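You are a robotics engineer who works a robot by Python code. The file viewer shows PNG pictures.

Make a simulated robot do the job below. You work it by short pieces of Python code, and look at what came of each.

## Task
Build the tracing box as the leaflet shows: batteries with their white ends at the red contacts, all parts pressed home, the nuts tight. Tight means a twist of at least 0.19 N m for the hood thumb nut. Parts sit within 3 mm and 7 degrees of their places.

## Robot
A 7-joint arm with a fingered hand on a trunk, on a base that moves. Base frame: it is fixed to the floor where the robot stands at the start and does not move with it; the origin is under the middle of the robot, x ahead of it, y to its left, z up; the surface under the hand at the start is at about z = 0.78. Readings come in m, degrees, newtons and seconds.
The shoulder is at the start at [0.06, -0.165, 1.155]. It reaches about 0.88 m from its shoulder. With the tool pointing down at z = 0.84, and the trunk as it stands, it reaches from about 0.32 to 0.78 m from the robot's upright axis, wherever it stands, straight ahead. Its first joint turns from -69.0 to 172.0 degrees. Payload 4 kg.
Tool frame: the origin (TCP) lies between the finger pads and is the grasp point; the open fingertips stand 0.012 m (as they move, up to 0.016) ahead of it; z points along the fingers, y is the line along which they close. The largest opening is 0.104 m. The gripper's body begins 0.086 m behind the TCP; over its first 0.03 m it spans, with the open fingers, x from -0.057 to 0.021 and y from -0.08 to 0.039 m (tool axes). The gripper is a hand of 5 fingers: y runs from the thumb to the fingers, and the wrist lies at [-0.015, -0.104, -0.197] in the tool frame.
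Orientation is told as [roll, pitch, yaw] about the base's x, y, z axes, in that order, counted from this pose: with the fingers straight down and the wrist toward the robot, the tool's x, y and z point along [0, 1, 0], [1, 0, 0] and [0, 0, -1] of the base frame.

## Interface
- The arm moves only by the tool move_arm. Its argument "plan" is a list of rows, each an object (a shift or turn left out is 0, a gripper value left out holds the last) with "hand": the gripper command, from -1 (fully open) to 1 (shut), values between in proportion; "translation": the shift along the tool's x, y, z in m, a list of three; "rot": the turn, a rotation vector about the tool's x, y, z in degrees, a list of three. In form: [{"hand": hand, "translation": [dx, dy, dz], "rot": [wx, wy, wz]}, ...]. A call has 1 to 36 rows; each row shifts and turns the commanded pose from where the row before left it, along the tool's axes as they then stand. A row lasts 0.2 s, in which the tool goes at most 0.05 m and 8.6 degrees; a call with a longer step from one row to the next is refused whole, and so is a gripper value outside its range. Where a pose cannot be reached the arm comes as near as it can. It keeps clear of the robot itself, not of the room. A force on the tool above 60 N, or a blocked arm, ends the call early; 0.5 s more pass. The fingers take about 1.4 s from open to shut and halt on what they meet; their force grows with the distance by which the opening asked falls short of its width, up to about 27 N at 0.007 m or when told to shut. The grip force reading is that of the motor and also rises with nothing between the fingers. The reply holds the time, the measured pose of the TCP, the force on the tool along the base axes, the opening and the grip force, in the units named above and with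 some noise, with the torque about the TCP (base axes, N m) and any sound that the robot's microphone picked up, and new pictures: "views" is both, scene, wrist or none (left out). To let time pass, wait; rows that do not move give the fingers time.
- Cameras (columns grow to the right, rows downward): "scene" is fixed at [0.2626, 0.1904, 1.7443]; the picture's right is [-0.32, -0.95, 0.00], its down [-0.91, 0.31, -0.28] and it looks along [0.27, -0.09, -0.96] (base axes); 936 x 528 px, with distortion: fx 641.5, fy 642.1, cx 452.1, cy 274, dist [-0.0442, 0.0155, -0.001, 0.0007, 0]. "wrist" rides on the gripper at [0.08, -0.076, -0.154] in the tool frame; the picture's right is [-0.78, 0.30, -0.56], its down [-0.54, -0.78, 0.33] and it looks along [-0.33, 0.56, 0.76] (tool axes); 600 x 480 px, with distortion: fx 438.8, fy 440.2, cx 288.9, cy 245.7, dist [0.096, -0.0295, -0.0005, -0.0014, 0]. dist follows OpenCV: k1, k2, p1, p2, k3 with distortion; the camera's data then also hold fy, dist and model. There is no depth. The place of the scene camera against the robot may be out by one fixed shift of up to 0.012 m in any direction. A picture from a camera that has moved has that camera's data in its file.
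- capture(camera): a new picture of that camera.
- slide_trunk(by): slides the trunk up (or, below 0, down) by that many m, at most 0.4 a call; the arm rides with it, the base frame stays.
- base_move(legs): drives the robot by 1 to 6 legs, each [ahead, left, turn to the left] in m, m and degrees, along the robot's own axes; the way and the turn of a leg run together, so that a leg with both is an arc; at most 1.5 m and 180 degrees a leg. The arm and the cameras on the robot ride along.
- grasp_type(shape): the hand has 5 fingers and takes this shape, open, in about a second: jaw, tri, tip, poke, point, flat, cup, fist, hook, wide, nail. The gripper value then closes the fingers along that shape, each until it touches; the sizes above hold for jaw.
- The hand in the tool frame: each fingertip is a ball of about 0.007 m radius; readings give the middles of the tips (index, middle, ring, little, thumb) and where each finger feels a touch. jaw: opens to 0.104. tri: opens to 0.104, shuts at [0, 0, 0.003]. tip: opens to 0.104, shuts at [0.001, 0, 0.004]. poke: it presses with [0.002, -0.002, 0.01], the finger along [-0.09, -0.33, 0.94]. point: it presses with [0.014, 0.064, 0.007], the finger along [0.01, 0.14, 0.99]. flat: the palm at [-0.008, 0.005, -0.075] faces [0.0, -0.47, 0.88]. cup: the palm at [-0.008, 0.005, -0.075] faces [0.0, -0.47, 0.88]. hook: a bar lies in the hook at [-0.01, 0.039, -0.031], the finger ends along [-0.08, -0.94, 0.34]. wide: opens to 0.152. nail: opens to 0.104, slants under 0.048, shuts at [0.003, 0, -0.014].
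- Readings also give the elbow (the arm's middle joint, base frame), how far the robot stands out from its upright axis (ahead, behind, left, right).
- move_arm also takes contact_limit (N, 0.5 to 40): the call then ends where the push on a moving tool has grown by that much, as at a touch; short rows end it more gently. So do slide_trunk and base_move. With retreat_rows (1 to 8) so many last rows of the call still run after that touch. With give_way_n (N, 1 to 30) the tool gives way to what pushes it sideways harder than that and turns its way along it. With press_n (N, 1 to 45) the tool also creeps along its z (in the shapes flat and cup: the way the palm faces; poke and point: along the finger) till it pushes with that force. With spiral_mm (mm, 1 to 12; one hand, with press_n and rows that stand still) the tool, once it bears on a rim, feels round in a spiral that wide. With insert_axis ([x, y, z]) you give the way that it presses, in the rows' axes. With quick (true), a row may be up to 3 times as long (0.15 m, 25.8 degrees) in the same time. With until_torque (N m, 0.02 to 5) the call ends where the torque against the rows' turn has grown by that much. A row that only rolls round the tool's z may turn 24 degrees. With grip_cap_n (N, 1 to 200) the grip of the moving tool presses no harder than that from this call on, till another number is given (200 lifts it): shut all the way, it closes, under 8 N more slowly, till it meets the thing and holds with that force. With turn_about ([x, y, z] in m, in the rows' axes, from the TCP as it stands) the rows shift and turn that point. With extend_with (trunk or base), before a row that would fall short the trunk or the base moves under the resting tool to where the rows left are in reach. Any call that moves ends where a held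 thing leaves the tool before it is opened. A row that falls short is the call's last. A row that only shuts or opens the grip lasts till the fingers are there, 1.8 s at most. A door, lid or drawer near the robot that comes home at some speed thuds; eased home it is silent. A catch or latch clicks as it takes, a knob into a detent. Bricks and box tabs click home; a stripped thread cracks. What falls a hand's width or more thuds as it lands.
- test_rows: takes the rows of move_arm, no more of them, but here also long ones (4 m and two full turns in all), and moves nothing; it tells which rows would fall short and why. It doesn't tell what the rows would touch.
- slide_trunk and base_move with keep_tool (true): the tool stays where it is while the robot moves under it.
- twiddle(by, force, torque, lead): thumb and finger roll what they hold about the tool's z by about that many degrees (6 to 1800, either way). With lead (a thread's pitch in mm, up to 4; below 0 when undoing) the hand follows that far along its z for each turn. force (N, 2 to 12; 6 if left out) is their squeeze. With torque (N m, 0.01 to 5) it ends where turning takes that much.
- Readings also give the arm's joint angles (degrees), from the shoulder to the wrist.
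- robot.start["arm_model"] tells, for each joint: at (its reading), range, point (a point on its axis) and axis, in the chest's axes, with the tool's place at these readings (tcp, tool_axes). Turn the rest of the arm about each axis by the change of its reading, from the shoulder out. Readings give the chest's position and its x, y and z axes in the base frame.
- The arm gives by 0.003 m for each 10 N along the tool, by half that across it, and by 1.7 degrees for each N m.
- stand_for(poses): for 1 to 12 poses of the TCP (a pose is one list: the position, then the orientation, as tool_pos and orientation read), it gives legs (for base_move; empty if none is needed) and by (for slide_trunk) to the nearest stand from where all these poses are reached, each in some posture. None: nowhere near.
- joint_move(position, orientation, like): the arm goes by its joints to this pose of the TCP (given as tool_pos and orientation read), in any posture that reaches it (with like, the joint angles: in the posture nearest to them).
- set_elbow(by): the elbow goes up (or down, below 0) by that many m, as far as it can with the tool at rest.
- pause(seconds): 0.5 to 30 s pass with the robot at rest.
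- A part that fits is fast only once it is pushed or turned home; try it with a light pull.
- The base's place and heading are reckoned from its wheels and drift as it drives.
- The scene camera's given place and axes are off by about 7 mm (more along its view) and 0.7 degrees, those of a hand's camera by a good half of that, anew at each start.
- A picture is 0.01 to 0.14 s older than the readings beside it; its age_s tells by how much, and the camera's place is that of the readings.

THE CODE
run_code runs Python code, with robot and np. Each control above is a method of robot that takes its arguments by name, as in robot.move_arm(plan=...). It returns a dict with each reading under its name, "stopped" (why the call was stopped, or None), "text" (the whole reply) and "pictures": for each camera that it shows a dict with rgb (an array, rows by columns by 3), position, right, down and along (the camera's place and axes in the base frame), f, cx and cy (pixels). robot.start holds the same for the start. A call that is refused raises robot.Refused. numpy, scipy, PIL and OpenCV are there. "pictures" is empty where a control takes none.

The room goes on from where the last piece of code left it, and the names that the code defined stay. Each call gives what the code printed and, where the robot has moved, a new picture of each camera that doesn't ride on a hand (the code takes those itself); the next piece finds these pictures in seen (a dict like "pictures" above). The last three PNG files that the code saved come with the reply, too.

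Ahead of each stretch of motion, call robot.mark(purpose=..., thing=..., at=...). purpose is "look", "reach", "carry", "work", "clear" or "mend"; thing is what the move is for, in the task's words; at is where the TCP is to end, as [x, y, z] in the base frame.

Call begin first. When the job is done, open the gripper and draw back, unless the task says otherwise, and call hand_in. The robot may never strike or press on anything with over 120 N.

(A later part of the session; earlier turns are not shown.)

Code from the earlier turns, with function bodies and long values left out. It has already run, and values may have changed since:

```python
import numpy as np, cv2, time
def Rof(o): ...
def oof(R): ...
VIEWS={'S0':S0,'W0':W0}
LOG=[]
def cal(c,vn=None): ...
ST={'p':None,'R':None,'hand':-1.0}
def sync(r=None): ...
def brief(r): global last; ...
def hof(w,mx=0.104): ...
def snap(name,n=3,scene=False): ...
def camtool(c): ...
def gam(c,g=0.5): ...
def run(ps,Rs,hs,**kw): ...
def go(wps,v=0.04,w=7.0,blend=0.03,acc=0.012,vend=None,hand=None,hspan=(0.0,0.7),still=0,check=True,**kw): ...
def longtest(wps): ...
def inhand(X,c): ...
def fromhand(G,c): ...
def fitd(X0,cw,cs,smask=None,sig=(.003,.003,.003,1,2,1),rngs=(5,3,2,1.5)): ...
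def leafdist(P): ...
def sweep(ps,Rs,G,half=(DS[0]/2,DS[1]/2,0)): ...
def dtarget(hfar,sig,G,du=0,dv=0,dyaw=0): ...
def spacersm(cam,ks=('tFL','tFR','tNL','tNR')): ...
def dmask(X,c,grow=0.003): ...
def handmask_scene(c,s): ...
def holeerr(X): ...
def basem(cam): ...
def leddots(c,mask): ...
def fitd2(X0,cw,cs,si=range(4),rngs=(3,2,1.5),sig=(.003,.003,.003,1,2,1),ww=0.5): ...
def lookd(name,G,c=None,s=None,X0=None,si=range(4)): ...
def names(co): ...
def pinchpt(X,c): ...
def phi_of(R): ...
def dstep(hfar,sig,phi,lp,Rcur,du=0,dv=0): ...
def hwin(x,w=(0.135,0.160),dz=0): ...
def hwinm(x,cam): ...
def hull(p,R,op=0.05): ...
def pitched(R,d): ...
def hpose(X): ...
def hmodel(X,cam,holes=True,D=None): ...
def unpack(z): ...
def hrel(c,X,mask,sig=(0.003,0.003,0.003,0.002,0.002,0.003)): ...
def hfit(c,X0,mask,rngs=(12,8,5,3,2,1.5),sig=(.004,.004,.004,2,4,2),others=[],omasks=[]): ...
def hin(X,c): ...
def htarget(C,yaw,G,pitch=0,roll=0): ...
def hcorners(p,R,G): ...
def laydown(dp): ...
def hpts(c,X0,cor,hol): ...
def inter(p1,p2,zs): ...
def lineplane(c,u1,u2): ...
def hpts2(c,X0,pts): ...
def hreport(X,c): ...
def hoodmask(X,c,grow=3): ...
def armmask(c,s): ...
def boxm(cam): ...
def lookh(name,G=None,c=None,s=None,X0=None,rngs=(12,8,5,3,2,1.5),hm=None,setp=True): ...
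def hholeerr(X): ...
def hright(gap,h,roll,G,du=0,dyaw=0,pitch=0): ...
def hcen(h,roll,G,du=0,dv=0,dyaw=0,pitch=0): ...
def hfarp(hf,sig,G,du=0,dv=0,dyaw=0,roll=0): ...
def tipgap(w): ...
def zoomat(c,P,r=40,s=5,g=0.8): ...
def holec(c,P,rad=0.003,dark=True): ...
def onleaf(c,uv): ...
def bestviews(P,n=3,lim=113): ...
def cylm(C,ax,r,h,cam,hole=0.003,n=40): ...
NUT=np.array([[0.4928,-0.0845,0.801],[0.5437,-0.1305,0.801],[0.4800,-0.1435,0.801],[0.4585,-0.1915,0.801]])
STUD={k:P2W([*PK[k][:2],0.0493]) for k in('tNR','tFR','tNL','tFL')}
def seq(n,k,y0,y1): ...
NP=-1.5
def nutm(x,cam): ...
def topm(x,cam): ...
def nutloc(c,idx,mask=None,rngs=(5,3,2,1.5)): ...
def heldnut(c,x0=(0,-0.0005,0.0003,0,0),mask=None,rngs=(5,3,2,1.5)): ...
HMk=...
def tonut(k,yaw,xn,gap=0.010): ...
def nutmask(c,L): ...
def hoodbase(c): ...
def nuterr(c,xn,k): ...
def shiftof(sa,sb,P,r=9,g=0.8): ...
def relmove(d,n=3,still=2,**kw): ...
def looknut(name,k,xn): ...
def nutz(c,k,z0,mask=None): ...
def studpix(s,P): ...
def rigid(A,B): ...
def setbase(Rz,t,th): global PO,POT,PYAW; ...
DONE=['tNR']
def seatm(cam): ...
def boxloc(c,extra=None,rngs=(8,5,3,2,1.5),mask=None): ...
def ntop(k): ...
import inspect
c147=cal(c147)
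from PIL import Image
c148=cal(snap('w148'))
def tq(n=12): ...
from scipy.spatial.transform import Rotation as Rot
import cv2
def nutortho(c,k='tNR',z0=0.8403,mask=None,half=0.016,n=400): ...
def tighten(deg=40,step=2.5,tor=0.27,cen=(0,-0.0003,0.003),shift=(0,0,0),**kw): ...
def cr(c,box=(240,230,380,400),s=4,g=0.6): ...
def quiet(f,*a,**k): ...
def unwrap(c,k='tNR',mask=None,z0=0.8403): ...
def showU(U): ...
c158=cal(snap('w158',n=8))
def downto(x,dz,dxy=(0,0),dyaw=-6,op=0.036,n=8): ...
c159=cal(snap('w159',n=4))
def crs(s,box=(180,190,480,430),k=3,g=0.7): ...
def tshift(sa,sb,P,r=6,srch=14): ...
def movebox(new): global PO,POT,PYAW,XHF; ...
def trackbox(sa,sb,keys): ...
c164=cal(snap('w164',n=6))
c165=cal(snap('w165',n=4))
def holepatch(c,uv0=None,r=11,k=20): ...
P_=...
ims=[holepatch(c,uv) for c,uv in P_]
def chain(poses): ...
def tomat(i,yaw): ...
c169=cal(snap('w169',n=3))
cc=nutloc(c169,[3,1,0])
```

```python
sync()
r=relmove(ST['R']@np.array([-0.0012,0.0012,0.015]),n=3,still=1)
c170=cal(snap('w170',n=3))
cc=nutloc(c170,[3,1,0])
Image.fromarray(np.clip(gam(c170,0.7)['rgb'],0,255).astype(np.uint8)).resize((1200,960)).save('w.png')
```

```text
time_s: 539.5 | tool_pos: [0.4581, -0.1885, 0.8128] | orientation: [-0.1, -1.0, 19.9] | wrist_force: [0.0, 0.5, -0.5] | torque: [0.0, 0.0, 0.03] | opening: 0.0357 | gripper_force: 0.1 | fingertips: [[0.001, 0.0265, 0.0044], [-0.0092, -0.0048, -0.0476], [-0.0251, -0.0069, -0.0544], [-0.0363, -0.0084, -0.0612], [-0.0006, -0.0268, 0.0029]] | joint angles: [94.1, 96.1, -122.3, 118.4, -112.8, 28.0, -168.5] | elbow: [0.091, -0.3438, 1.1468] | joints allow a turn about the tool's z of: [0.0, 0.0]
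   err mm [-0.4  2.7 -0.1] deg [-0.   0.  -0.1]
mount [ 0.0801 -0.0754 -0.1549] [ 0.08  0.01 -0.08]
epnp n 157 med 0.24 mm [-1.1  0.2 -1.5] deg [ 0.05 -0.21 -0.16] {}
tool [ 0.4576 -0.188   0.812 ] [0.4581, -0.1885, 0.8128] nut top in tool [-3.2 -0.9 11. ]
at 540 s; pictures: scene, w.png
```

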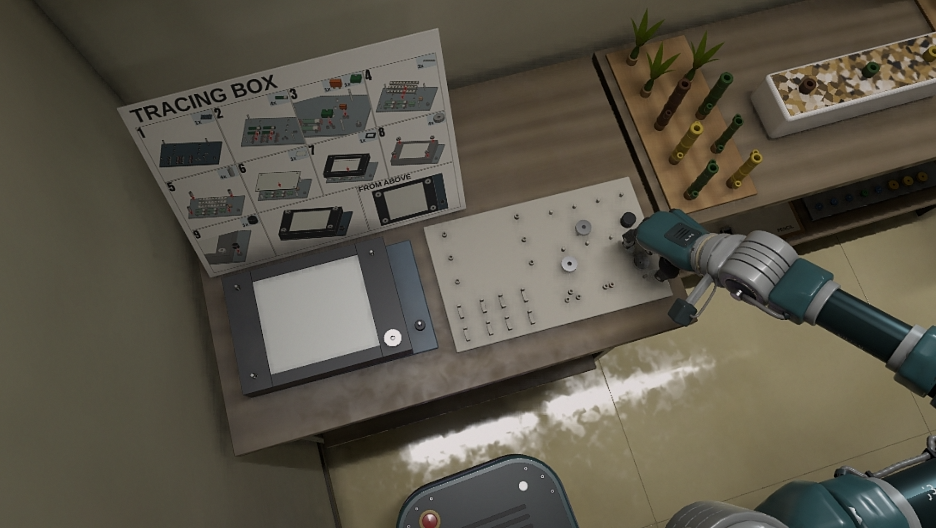

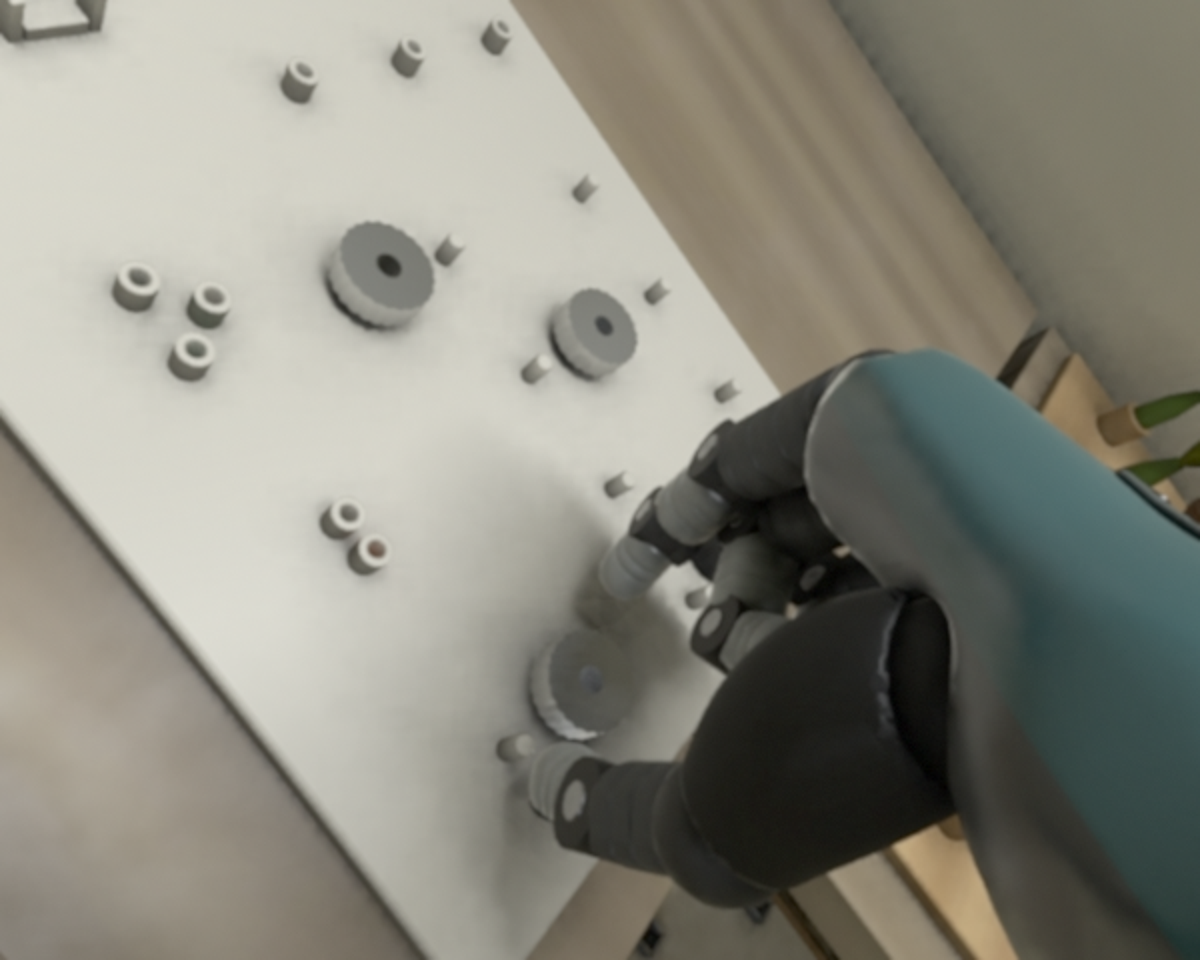

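```python
sync()
r=relmove(ST['R']@np.array([-0.0032,-0.0004,0.0097]),n=3,still=1,contact_limit=4)
c171=cal(snap('w171',n=3))
cc=nutloc(c171,[3,1,0])
```

```text
time_s: 540.5 | tool_pos: [0.4584, -0.1925, 0.8019] | orientation: [-0.1, -0.9, 19.9] | wrist_force: [-0.2, 0.2, 0.2] | torque: [-0.01, 0.0, 0.0] | opening: 0.0357 | gripper_force: 0.1 | fingertips: [[0.001, 0.0265, 0.0044], [-0.0092, -0.0048, -0.0476], [-0.0251, -0.0069, -0.0544], [-0.0363, -0.0084, -0.0612], [-0.0006, -0.0268, 0.0029]] | joint angles: [93.1, 95.3, -123.1, 116.9, -112.9, 26.1, -168.7] | elbow: [0.0969, -0.3467, 1.1468] | joints allow a turn about the tool's z of: [0.0, 0.0]
   err mm [-0.6 -0.9 -1.2] deg [-0.03  0.09 -0.  ]
mount [ 0.0788 -0.0757 -0.1562] [ 0.07 -0.02  0.09]
epnp n 161 med 0.24 mm [-0.4  1.2 -1. ] deg [-0.03 -0.23 -0.03] {}
tool [ 0.4586 -0.1924  0.8028] [0.4584, -0.1925, 0.8019] nut top in tool [ 1.2 -0.2  1.8]
at 541 s; pictures: scene
```

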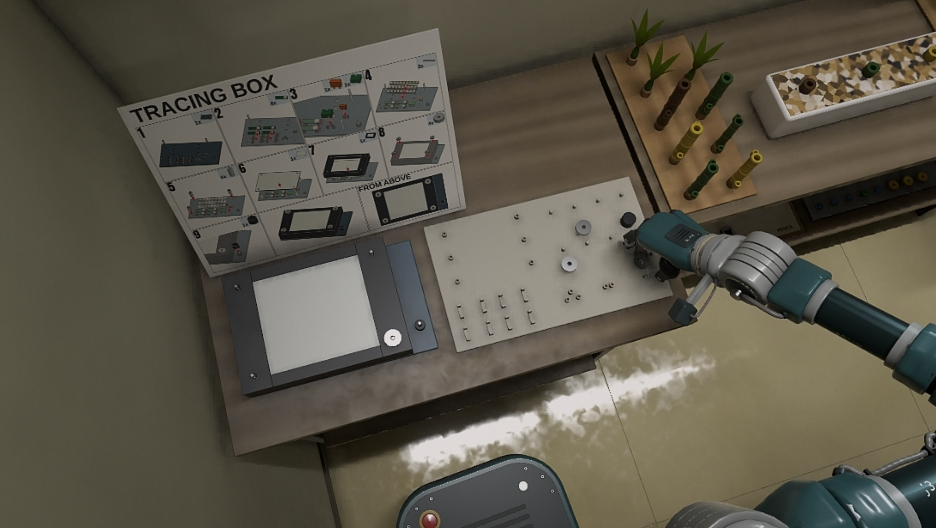

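```python
sync()
pa,Ra=ST['p'].copy(),ST['R'].copy()
pb=pa+Ra@np.array([0.0008,0,0.0011])
r=run([pb]*3,[Ra]*3,[hof(0.032),1,1],grip_cap_n=7)
c172=cal(snap('w172',n=4))
xn=heldnut(c172)
print(xn)
Image.fromarray(cr(c172,(250,270,370,400),6)).save('w.png')
```

```text
time_s: 542.0 | tool_pos: [0.4582, -0.193, 0.8017] | orientation: [-0.2, -1.1, 20.0] | wrist_force: [0.3, -0.3, -0.1] | mean force: [-0.01, -0.49, 0.08] | torque: [-0.04, -0.02, -0.01] | opening: 0.0203 | gripper_force: 2.9 | fingertips: [[0.0, 0.0165, 0.0032], [-0.0091, -0.003, -0.0512], [-0.0252, -0.0075, -0.0592], [-0.0355, -0.0079, -0.0654], [-0.0004, -0.0192, 0.003]] | touch: [[0.0015, 0.0113, 0.0043], -, -, -, [-0.0003, -0.0134, 0.0036]] | joint angles: [92.9, 95.3, -123.2, 116.9, -113.3, 25.9, -168.4] | elbow: [0.0969, -0.3467, 1.1468] | joints allow a turn about the tool's z of: [0.0, 0.0]
   err mm [ 0.1 -1.3  0.9] deg [-0.03 -0.22  0.1 ]
mount [ 0.079  -0.0757 -0.1547] [-0.14 -0.11  0.07]
nut top in tool mm [ 0.4 -1.8 -0.1] tilt in tool [-0.1 -0.2] axis world [-1.1 -0.1]
(array([ 4.02269616e-04, -1.76189171e-03, -1.11173937e-04, -6.08520238e-02,
       -1.82170871e-01]), [array([[ 0.46868436, -0.19439242,  0.80210711],
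       [ 0.46852576, -0.19242738,  0.80210647],
       [ 0.46805404, -0.19051323,  0.80209997],
       [ 0.46728144, -0.18869954,  0.80208777],
       [ 0.46622796, -0.18703328,  0.8020702 ],
       [ 0.46492088, -0.18555762,  0.8020477 ],
       [ 0.46339407, -0.18431076,  0.80202086],
       [ 0.46168705, -0.18332501,  0.80199037],
       [ 0.45984405, -0.18262589,  0.80195703],
       [ 0.45791279, -0.18223151,  0.80192169],
       [ 0.45594329, -0.18215209,  0.80188528],
       [ 0.45398657, -0.18238967,  0.80184873],
       [ 0.4520933 , -0.18293812,  0.801813  ],
       [ 0.45031252, -0.18378322,  0.801779  ],
       [ 0.44869034, -0.18490308,  0.80174762],
       [ 0.44726879, -0.18626871,  0.80171967],
       [ 0.44608467, -0.18784473,  0.80169588],
       [ 0.44516866, -0.18959032,  0.80167685],
       [ 0.44454447, -0.19146028,  0.80166309],
       [ 0.44422829, -0.19340618,  0.80165495],
       [ 0.44422829, -0.19537761,  0.80165264],
       [ 0.44454447, -0.19732351,  0.80165622],
       [ 0.44516866, -0.1991935 ,  0.8016656 ],
       [ 0.44608467, -0.20093913,  0.80168054],
       [ 0.44726879, -0.2025152 ,  0.80170064],
       [ 0.44869034, -0.20388089,  0.80172539],
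       [ 0.45031252, -0.20500083,  0.80175415],
       [ 0.4520933 , -0.205846  ,  0.80178616],
       [ 0.45398657, -0.20639453,  0.80182061],
       [ 0.45594329, -0.2066322 ,  0.80185661],
       [ 0.45791279, -0.20655286,  0.8018932 ],
       [ 0.45984405, -0.20615857,  0.80192946],
       [ 0.46168705, -0.20545953,  0.80196444],
       [ 0.46339407, -0.20447385,  0.80199724],
       [ 0.46492088, -0.20322706,  0.802027  ],
       [ 0.46622796, -0.20175146,  0.80205296],
       [ 0.46728144, -0.20008525,  0.80207443],
       [ 0.46805404, -0.19827159,  0.80209088],
       [ 0.46852576, -0.19635745,  0.80210187],
       [ 0.46868436, -0.19439242,  0.80210711]]), array([[ 0.44971547, -0.20453009,  0.79414232],
       [ 0.44968211, -0.2045322 ,  0.79594201],
       [ 0.44964876, -0.20453431,  0.7977417 ],
       [ 0.4496154 , -0.20453642,  0.79954139],
       [ 0.44958204, -0.20453852,  0.80134108]]), array([[ 0.46128725, -0.18307534,  0.79438194],
       [ 0.46125389, -0.18307745,  0.79618163],
       [ 0.46122054, -0.18307956,  0.79798132],
       [ 0.46118718, -0.18308167,  0.79978101],
       [ 0.46115382, -0.18308377,  0.8015807 ]]), array([[ 0.45836217, -0.18226251,  0.79392861],
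       [ 0.45637333, -0.18213461,  0.79389189],
       [ 0.45439008, -0.18233101,  0.7938549 ],
       [ 0.45246495, -0.1828465 ,  0.79381861],
       [ 0.45064889, -0.18366743,  0.79378399],
       [ 0.44899   , -0.18477207,  0.79375195],
       [ 0.44753219, -0.18613118,  0.79372333],
       [ 0.44631406, -0.18770876,  0.79369891],
       [ 0.44536787, -0.18946305,  0.79367931],
       [ 0.44471867, -0.1913476 ,  0.79366507],
       [ 0.44438364, -0.19331252,  0.79365656],
       [ 0.44437167, -0.19530577,  0.79365401],
       [ 0.44468305, -0.19727458,  0.79365747],
       [ 0.44530956, -0.19916683,  0.79366687],
       [ 0.4462346 , -0.20093241,  0.79368194],
       [ 0.44743368, -0.20252457,  0.79370231]]), array([[ 0.45943595, -0.19439222,  0.80193568],
       [ 0.45909238, -0.19299804,  0.80193095],
       [ 0.45814037, -0.19192324,  0.80191456],
       [ 0.45679802, -0.19141404,  0.80189027],
       [ 0.45537284, -0.19158709,  0.80186366],
       [ 0.45419132, -0.19240274,  0.8018408 ],
       [ 0.45352414, -0.19367415,  0.80182694],
       [ 0.45352414, -0.19511004,  0.80182526],
       [ 0.45419132, -0.19638147,  0.80183614],
       [ 0.45537284, -0.19719718,  0.80185708],
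       [ 0.45679802, -0.19737029,  0.8018833 ],
       [ 0.45814037, -0.19686114,  0.80190878],
       [ 0.45909238, -0.19578638,  0.80192768],
       [ 0.45943595, -0.19439222,  0.80193568]])])
at 542 s; pictures: scene, w.png
```

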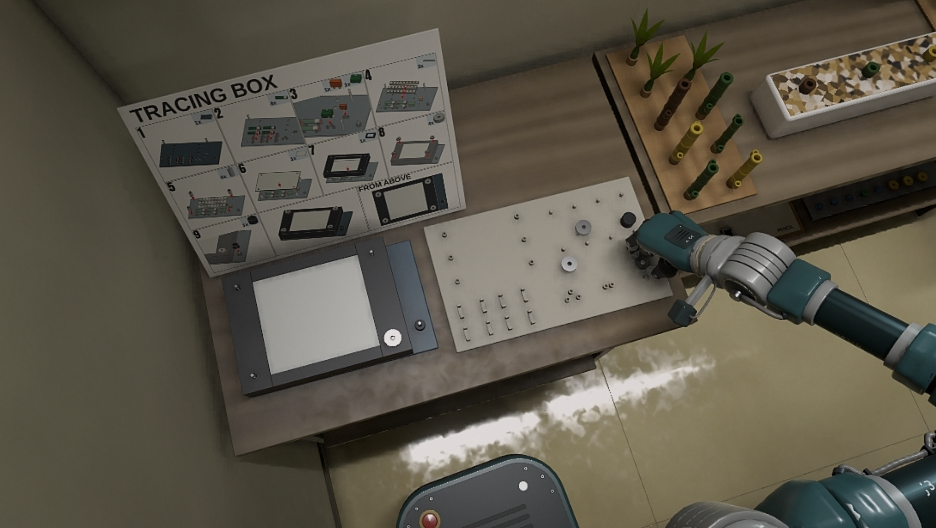

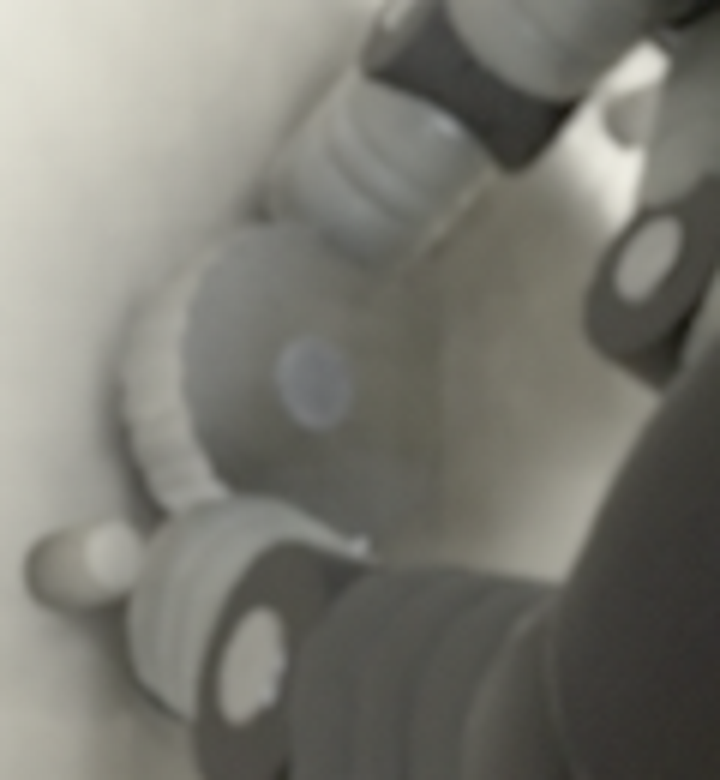

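```python
xn=xn[0]
p=np.r_[STUD['tFR'][:2],0.8405]
print(chain([(p+[0,0,0.03],Rof([0,NP,35])),(p,Rof([0,NP,35])),(p,Rof([0,NP,-35]))]))
r=tonut('tFR',35,xn)
o=looknut('w173','tFR',xn)
print(type(o), len(o) if isinstance(o,tuple) else None)
```

```text
every row is in reach
time_s: 546.4 | tool_pos: [0.6035, 0.2015, 0.8607] | orientation: [0.2, -1.7, 34.9] | wrist_force: [0.6, 0.9, -0.5] | mean force: [0.1, -0.08, -0.39] | torque: [0.01, -0.02, 0.0] | opening: 0.0189 | gripper_force: 3.0 | fingertips: [[0.0006, 0.0178, 0.0041], [-0.008, -0.004, -0.0539], [-0.0254, -0.0055, -0.0607], [-0.0348, -0.0065, -0.067], [-0.0004, -0.0192, 0.003]] | touch: [[0.0004, 0.0118, 0.0042], -, -, -, [-0.0004, -0.0133, 0.0028]] | joint angles: [88.5, 30.7, -106.1, 102.8, -127.5, 46.5, -124.9] | elbow: [0.4118, -0.16, 1.1458] | joints allow a turn about the tool's z of: [330.0, -20.0]
   err mm [1.1 0.9 0.4] deg [ 0.28 -0.05 -0.09]
mount [ 0.0795 -0.0754 -0.1558] [-0.14 -0.02 -0.04]
nut top in tool mm [ 0.5 -1.7  0.6] tilt in tool [0.8 1.7] axis world [ 0.4 -2. ]
epnp n 153 med 0.13 mm [ 1.   1.  -2.2] deg [-0.12  0.03  0.13] {}
tool [0.605  0.2018 0.86  ] [0.6035, 0.2015, 0.8607]
nut bottom - stud top mm [2.5 1.7 9.3]
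<class 'tuple'> 3
at 546 s; pictures: scene, a.png
```

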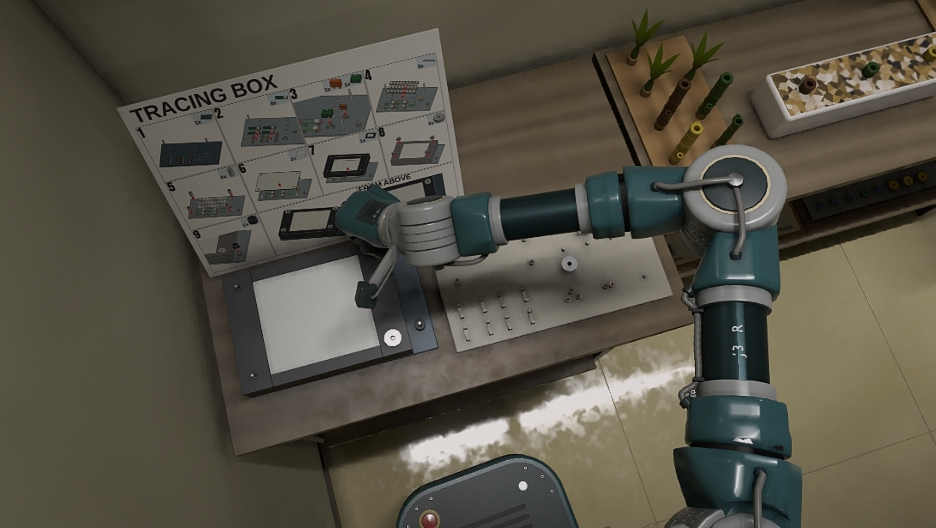

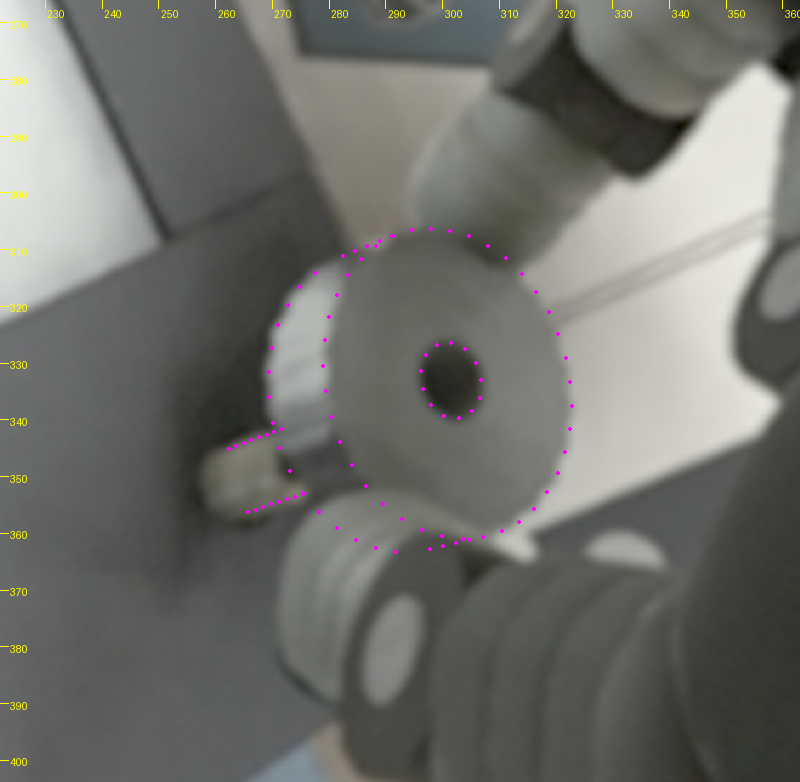

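```python
xn=[v for v in o if isinstance(v,np.ndarray) and v.shape==(5,)][0]
r=relmove([-0.0019,-0.0012,-0.0072],n=3,still=1)
o=looknut('w174','tFR',xn)
```

```text
time_s: 547.4 | tool_pos: [0.6014, 0.2002, 0.853] | orientation: [0.2, -1.6, 34.8] | wrist_force: [0.4, 0.6, -0.3] | torque: [-0.01, 0.04, -0.03] | opening: 0.0189 | gripper_force: 3.1 | fingertips: [[0.0006, 0.0178, 0.0041], [-0.008, -0.004, -0.0539], [-0.0254, -0.0055, -0.0607], [-0.0348, -0.0065, -0.067], [-0.0004, -0.0192, 0.003]] | touch: [[0.0007, 0.0116, 0.0038], -, -, -, [-0.0004, -0.0133, 0.0026]] | joint angles: [87.6, 30.6, -107.0, 102.7, -129.2, 45.7, -123.7] | elbow: [0.4125, -0.163, 1.1458] | joints allow a turn about the tool's z of: [330.0, -20.0]
   err mm [-0.2 -0.1 -0.5] deg [-0.06  0.08 -0.1 ]
mount [ 0.079  -0.0754 -0.1541] [-0.04 -0.07 -0.11]
nut top in tool mm [ 0.8 -1.9 -0. ] tilt in tool [1.1 1.8] axis world [ 0.8 -1.8]
epnp n 146 med 0.12 mm [0.9 1.3 1. ] deg [-0.13  0.01  0.1 ] {}
tool [0.6032 0.2008 0.8538] [0.6014, 0.2002, 0.853]
nut bottom - stud top mm [0.6 0.8 3.2]
at 547 s; pictures: scene, a.png
```

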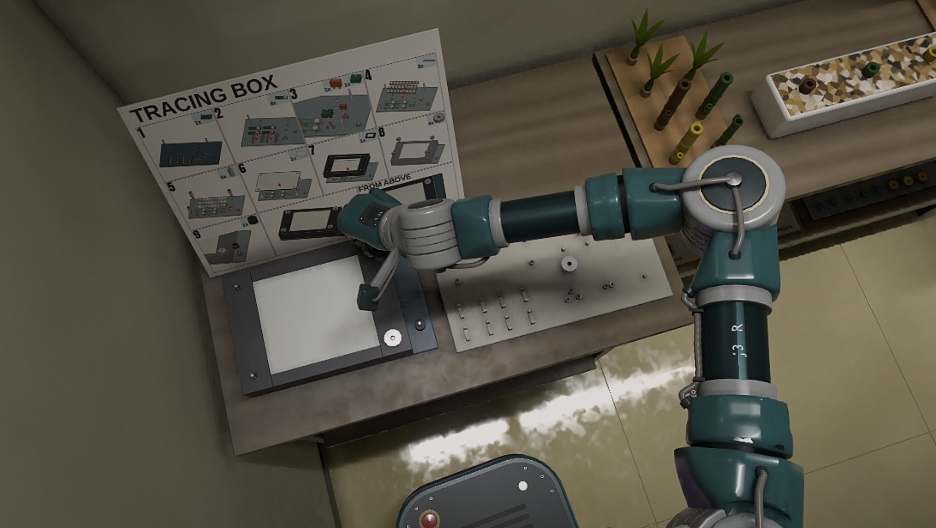

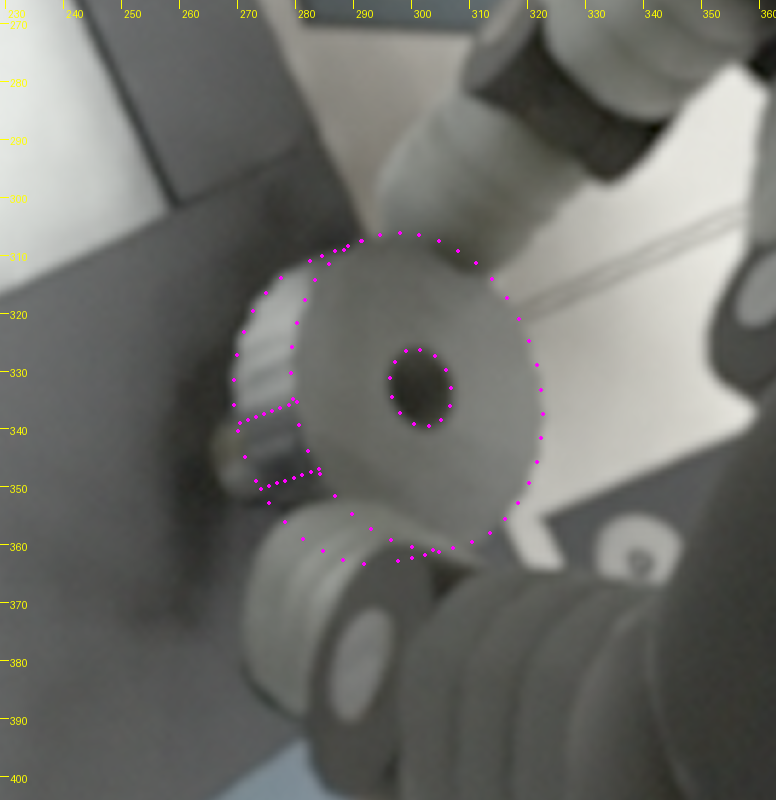

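```python
sync()
pa,Ra=ST['p'].copy(),ST['R'].copy()
ps=[pa+[-0.0005,-0.0007,-0.0015],pa+[-0.0006,-0.0008,-0.004],pa+[-0.0006,-0.0008,-0.0065],pa+[-0.0006,-0.0008,-0.0085],pa+[-0.0006,-0.0008,-0.0100]]
r=run(ps,[Ra]*5,[1]*5,contact_limit=2.5)
o=looknut('w175','tFR',xn)
```

```text
time_s: 549.1 | tool_pos: [0.6016, 0.2005, 0.8456] | orientation: [0.2, -1.5, 34.9] | wrist_force: [-1.8, 0.3, 0.1] | torque: [-0.02, 0.01, -0.01] | opening: 0.0209 | gripper_force: 4.5 | fingertips: [[0.0, 0.0169, 0.0047], [-0.0099, -0.0041, -0.0553], [-0.0246, -0.0055, -0.0623], [-0.0359, -0.0074, -0.0681], [-0.0006, -0.0195, 0.0027]] | touch: [[-0.0001, 0.0114, 0.0041], -, -, -, [0.0003, -0.014, 0.0034]] | joint angles: [86.7, 30.5, -107.2, 102.3, -130.3, 45.3, -123.4] | elbow: [0.4096, -0.1584, 1.1392] | joints allow a turn about the tool's z of: [330.0, -20.0] | stopped in row 5: the force on the tool changed by as much as was asked; the commanded pose now lies on the row's line, as far along as the tool got
   err mm [0.8 1.1 2.6] deg [-0.06  0.08  0.1 ]
mount [ 0.0808 -0.077  -0.1547] [ 0.08  0.05 -0.04]
nut top in tool mm [ 1.  -2.6 -0.5] tilt in tool [ 1.2 -0.6] axis world [-0.6  0.1]
epnp n 143 med 0.13 mm [ 1.9  0.3 -1.6] deg [-0.17  0.01  0.09] {}
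tool [0.6024 0.2009 0.8446] [0.6016, 0.2005, 0.8456]
nut bottom - stud top mm [-0.4  0.3 -6. ]
at 549 s; pictures: scene, a.png
```

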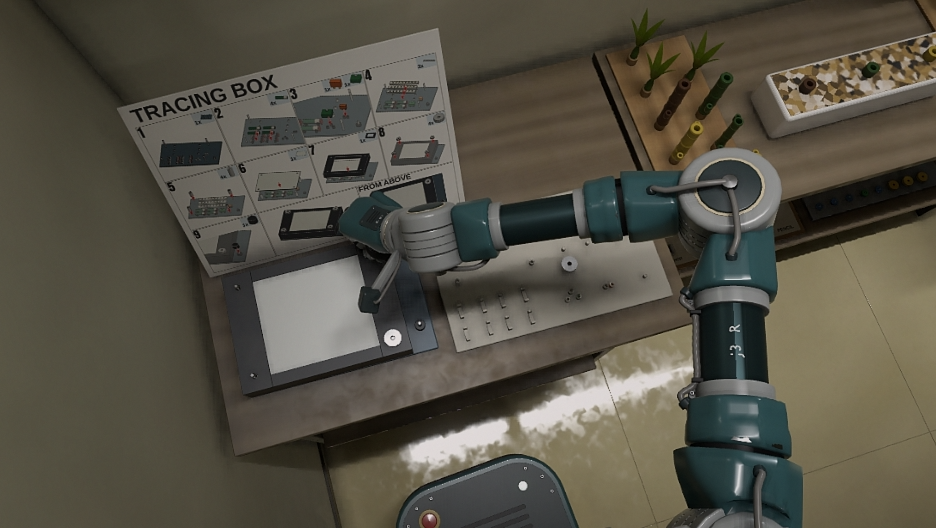

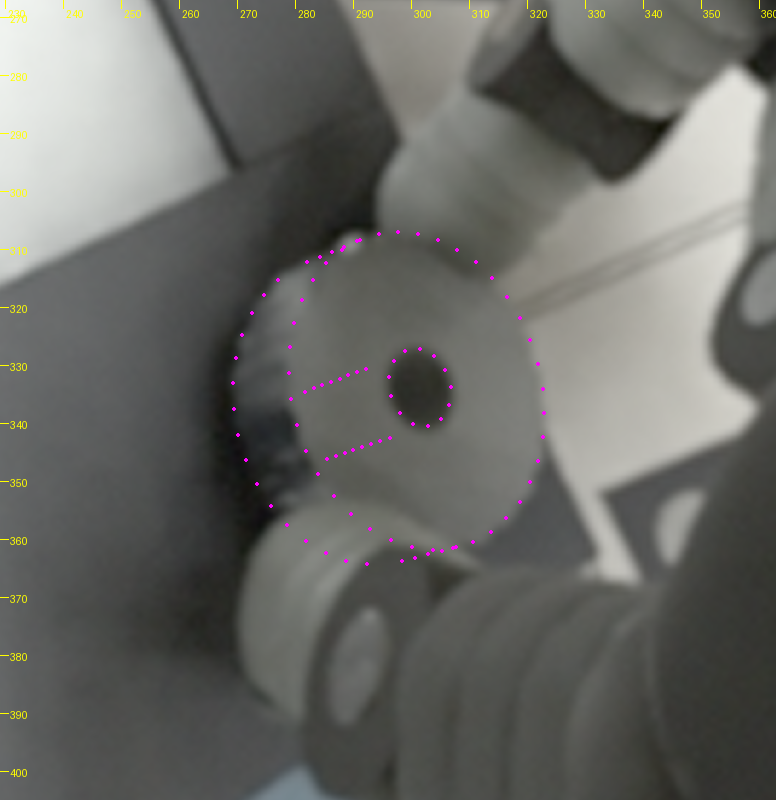

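```python
for i in (187,188,189):
    print(i, LOG[i]['text'][:900],'\n')
```

```text
187 time_s: 383.0
tool_pos: [0.452, 0.2099, 0.8461]
orientation: [0.3, -1.3, 10.1]
wrist_force: [0.1, 1.8, -0.9]
torque: [0.02, 0.01, -0.02]
opening: 0.0192
gripper_force: 6.9
shape: tip
fingertips: [[0.0011, 0.0181, 0.004], [-0.0079, -0.0017, -0.0574], [-0.0263, -0.0039, -0.0653], [-0.038, -0.0057, -0.07], [0.0014, -0.0156, 0.0033]]
touch: [[0.0002, 0.0147, 0.004], -, -, -, [0.0, -0.0114, 0.0032]]
joint angles: [82.3, 25.0, -105.4, 130.4, -145.8, 87.5, -77.8]
elbow: [0.4225, -0.1309, 1.0995]
joints allow a turn about the tool's z of: [280.0, -70.0]
trunk travel left (down, up): [-0.642, 0.268]
robot x, y, heading: [0.0475, 0.1621, 0.2]
stands out: [0.445, 0.24, 0.24, 0.36]
chest position: [0.0525, 0.1616, 1.1476]
chest axes: [[1.0, 0.004, -0.0028], [-0.004, 1.0, 0.0012], [0.0028, -0.0012, 1.0]]
stopped in row 8: the force on the tool changed by as much as was asked; the commanded pose now l 

188 time_s: 384.2
tool_pos: [0.4509, 0.212, 0.8442]
orientation: [0.3, -1.4, 10.0]
wrist_force: [-1.1, 1.8, 2.7]
mean force: [-0.22, 1.39, 1.12]
torque: [0.0, 0.02, 0.02]
opening: 0.0188
gripper_force: 6.7
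shape: tip
fingertips: [[0.0, 0.0187, 0.0036], [-0.0079, -0.0017, -0.0574], [-0.0263, -0.0039, -0.0653], [-0.038, -0.0057, -0.07], [0.001, -0.0171, 0.0032]]
touch: [[0.0001, 0.0126, 0.0039], -, -, -, [-0.0013, -0.0117, 0.0033]]
joint angles: [82.1, 24.8, -105.6, 130.0, -146.0, 87.3, -77.8]
elbow: [0.423, -0.1289, 1.0964]
joints allow a turn about the tool's z of: [280.0, -70.0]
trunk travel left (down, up): [-0.642, 0.268]
robot x, y, heading: [0.0475, 0.162, 0.2]
stands out: [0.446, 0.24, 0.24, 0.359]
chest position: [0.0517, 0.1613, 1.1477]
chest axes: [[1.0, 0.0038, -0.0021], [-0.0038, 1.0, 0.0014], [0.0021, -0.0014, 1.0]] 

189 time_s: 402.8
tool_pos: [0.4512, 0.2106, 0.8429]
orientation: [0.3, -1.4, 10.0]
wrist_force: [0.7, -0.5, -0.1]
torque: [0.01, -0.01, -0.02]
opening: 0.0259
gripper_force: 0.2
shape: tip
fingertips: [[0.0053, 0.0213, 0.0039], [-0.0088, -0.0032, -0.0514], [-0.0255, -0.0057, -0.06], [-0.0361, -0.0068, -0.0652], [-0.0041, -0.0203, 0.0038]]
joint angles: [81.9, 24.8, -105.7, 130.1, -146.3, 87.3, -77.7]
elbow: [0.4246, -0.1271, 1.0979]
trunk travel left (down, up): [-0.642, 0.268]
robot x, y, heading: [0.0475, 0.1621, 0.2]
stands out: [0.447, 0.24, 0.24, 0.36]
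chest position: [0.0521, 0.1611, 1.1477]
chest axes: [[1.0, 0.0038, -0.0024], [-0.0038, 1.0, 0.0016], [0.0024, -0.0015, 1.0]]
fingers rolled: 360.0
strokes: 9
at 549 s; pictures: none, as the robot has not moved
```

```python
robot.mark(purpose='work',thing='thumb nut',at=[float(v) for v in ntop('tFR')])
DONE.append('tFR')
cc,xz0=nutz(o[0] if isinstance(o[0],dict) else cal(VIEWS['w175']),'tFR',0.8443,mask=HMk)
r=robot.twiddle(by=560,force=6,lead=1.5,torque=0.05); brief(r); sync(r); ST['hand']=hof(0.028)
print([l for l in r['text'].split('\n') if l.startswith(('fingers','strokes','stopped','sound'))])
c176=cal(snap('w176',n=6))
cc,xz=nutz(c176,'tFR',0.8422,mask=HMk)
```

```text
epnp n 143 med 0.12 mm [-0.   0.   0.1] deg [-0.03  0.01 -0.01] {}
tool [0.6023 0.2009 0.8447] [0.6016, 0.2005, 0.8456]
nut top over hood mm 15.57 xy [-0.1  0.1] in tool [ 0.2 -2.   0.8]
time_s: 579.3 | tool_pos: [0.6013, 0.2003, 0.8435] | orientation: [0.2, -1.5, 34.9] | wrist_force: [0.3, -0.1, -0.2] | torque: [0.0, 0.01, -0.01] | opening: 0.0267 | gripper_force: 0.1 | fingertips: [[0.0093, 0.0196, 0.0048], [-0.0089, -0.0038, -0.0481], [-0.0246, -0.006, -0.0544], [-0.0363, -0.0079, -0.0617], [-0.0093, -0.0227, 0.0026]] | joint angles: [86.4, 30.4, -107.2, 102.1, -130.6, 45.2, -123.3] | elbow: [0.4101, -0.1594, 1.1382] | fingers rolled: 561.0 | strokes: 15
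['fingers rolled: 561.0', 'strokes: 15']
mount [ 0.0794 -0.0752 -0.1547] [0.11 0.17 0.04]
epnp n 138 med 0.12 mm [-0.1  0.7 -1.8] deg [-0.19  0.02  0.15] {}
tool [0.6027 0.2008 0.8426] [0.6013, 0.2003, 0.8435]
nut top over hood mm 13.22 xy [-0.1 -0. ] in tool [ 0.5 -2.3  1. ]
at 579 s; pictures: scene, a.png
```

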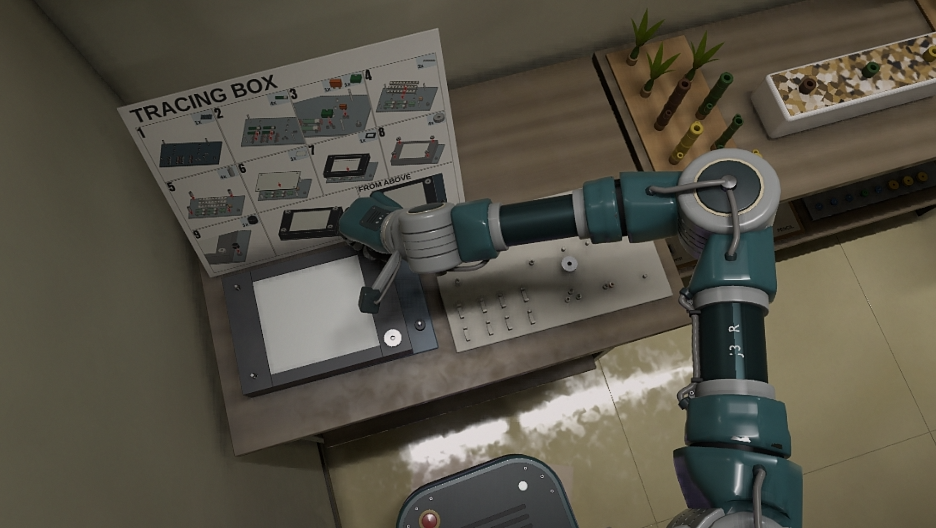

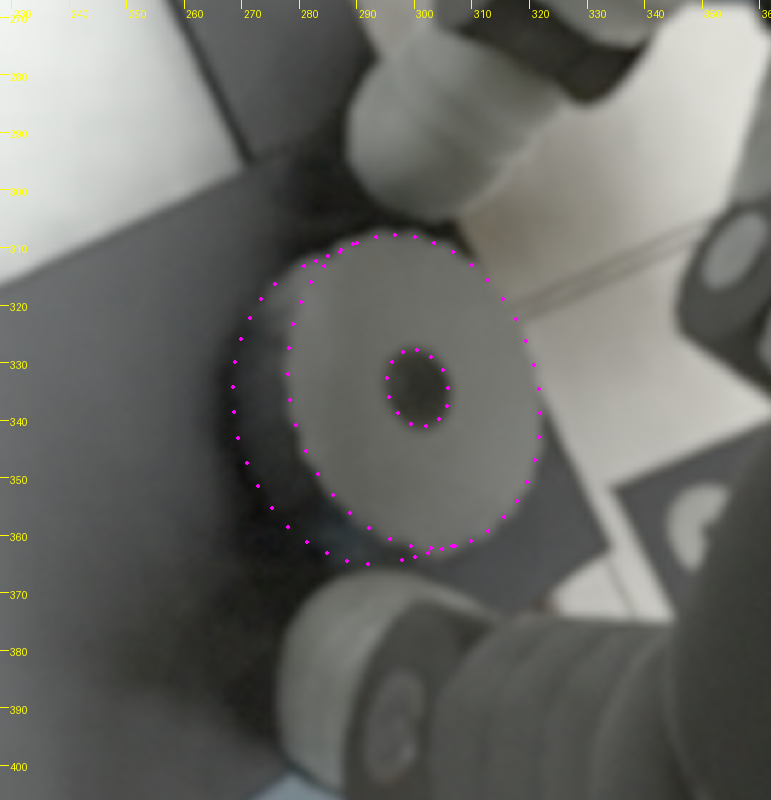

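```python
r=robot.twiddle(by=560,force=8,lead=1.2,torque=0.05); brief(r); sync(r); ST['hand']=hof(0.028)
print([l for l in r['text'].split('\n') if l.startswith(('fingers','strokes','stopped','sound'))])
c177=cal(snap('w177',n=6))
cc,xz=nutz(c177,'tFR',0.8402,mask=HMk)
showU([unwrap(c177,'tFR',mask=HMk)])
```

```text
time_s: 606.0 | tool_pos: [0.6018, 0.2003, 0.8414] | orientation: [0.2, -1.5, 34.9] | wrist_force: [-0.4, 0.3, 0.1] | mean force: [-1.56, -1.61, 0.48] | torque: [0.01, -0.01, 0.01] | opening: 0.0286 | gripper_force: 0.0 | fingertips: [[0.0013, 0.0202, 0.0035], [-0.0076, -0.0033, -0.05], [-0.0249, -0.0074, -0.057], [-0.0361, -0.0066, -0.0638], [-0.0012, -0.023, 0.0027]] | joint angles: [86.2, 30.4, -107.3, 102.0, -130.9, 45.1, -123.2] | elbow: [0.4117, -0.161, 1.1407] | fingers rolled: 474.0 | strokes: 12 | stopped: the twist at the wrist rose to the torque asked for
['fingers rolled: 474.0', 'strokes: 12', 'stopped: the twist at the wrist rose to the torque asked for']
mount [ 0.0806 -0.0756 -0.1534] [0.01 0.08 0.05]
epnp n 135 med 0.13 mm [0.7 0.7 0.6] deg [-0.2   0.    0.33] {}
tool [0.6026 0.2014 0.8413] [0.6018, 0.2003, 0.8414]
nut top over hood mm 11.92 xy [-0.1  0.2] in tool [ 0.1 -2.4  1. ]
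phase 1.7332799329295678 amp 0.01916321842541273 [0.60061971 0.20015335 0.8402046 ]
at 606 s; pictures: scene, a.png, o.png
```

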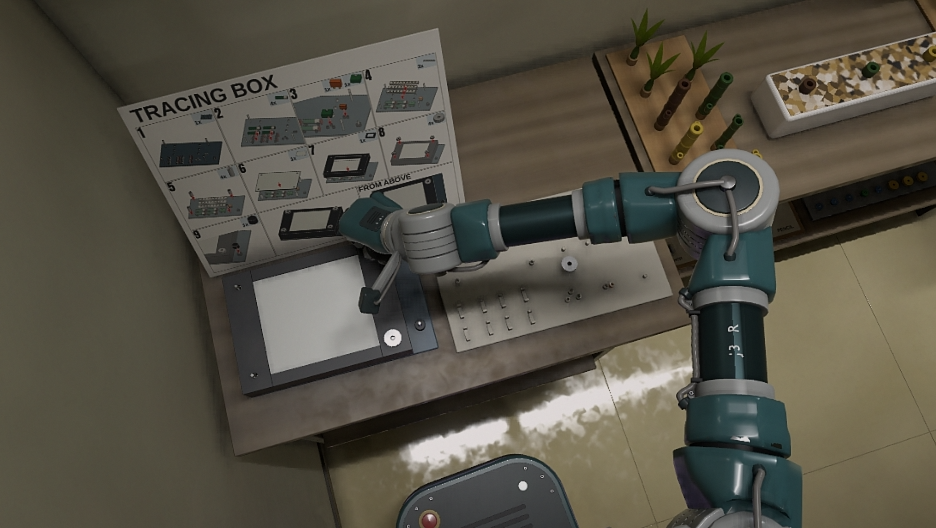

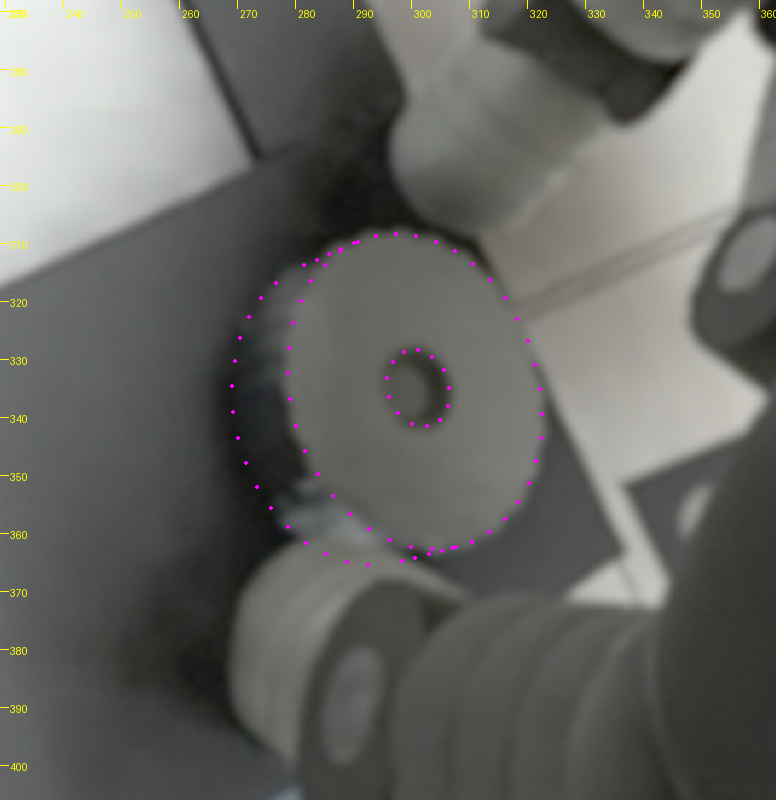

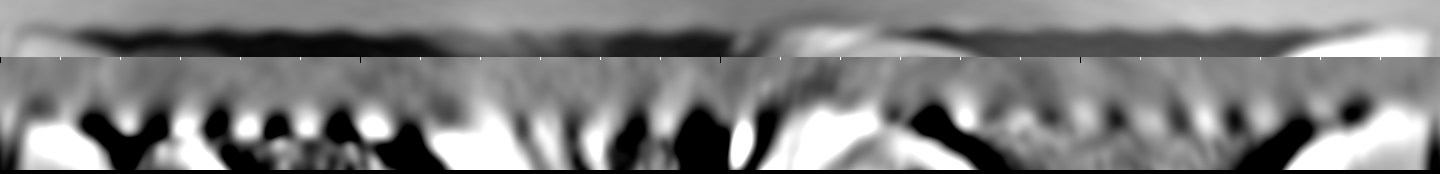

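```python
HG=hof(0.0165)
def firm(xz_tool,want=(0.0,-0.0007,0.0002),frac=0.8):
    sync()
    pa,Ra=ST['p'].copy(),ST['R'].copy()
    pb=pa+Ra@((np.array(xz_tool)-np.array(want))*frac)
    return run([pb]*5,[Ra]*5,[hof(0.027),hof(0.022),HG,HG,HG],grip_cap_n=200)
def intool(cc,x):
    p,R=camtool(cc); return R.T@(x-p)
r=firm(intool(cc,xz))
c178=cal(snap('w178',n=6))
cc,xz=nutz(c178,'tFR',0.8402,mask=HMk)
showU([unwrap(c178,'tFR',mask=HMk)])
```

```text
time_s: 608.0 | tool_pos: [0.5969, 0.2023, 0.8409] | orientation: [0.3, -1.6, 35.1] | wrist_force: [-4.3, 3.4, 0.1] | mean force: [-1.42, -0.08, 0.03] | torque: [-0.01, 0.04, 0.08] | opening: 0.0193 | gripper_force: 21.0 | fingertips: [[0.0029, 0.0149, 0.0024], [-0.0093, -0.0038, -0.0571], [-0.0246, -0.0057, -0.0636], [-0.0361, -0.0072, -0.07], [-0.0036, -0.0164, 0.0027]] | touch: [[0.0005, 0.0122, 0.0026], -, -, -, [-0.0036, -0.012, 0.0025]] | joint angles: [86.0, 30.5, -107.3, 102.4, -131.1, 45.0, -123.0] | elbow: [0.4131, -0.1594, 1.136] | joints allow a turn about the tool's z of: [330.0, -20.0]
   err mm [-3.8  2.7  0.2] deg [ 0.14 -0.02  0.2 ]
mount [ 0.08   -0.0746 -0.1552] [ 0.06 -0.09 -0.07]
epnp n 135 med 0.13 mm [ 1.8 -2.7 -1.2] deg [-0.22 -0.    0.03] {}
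tool [0.5997 0.2004 0.8406] [0.5969, 0.2023, 0.8409]
nut top over hood mm 11.77 xy [-0.   0.2] in tool [-0.8  0.6  0.5]
phase 5.9814310354327 amp 0.013330529505275366 [0.60065637 0.20007953 0.84005762]
at 608 s; pictures: scene, a.png, o.png
```

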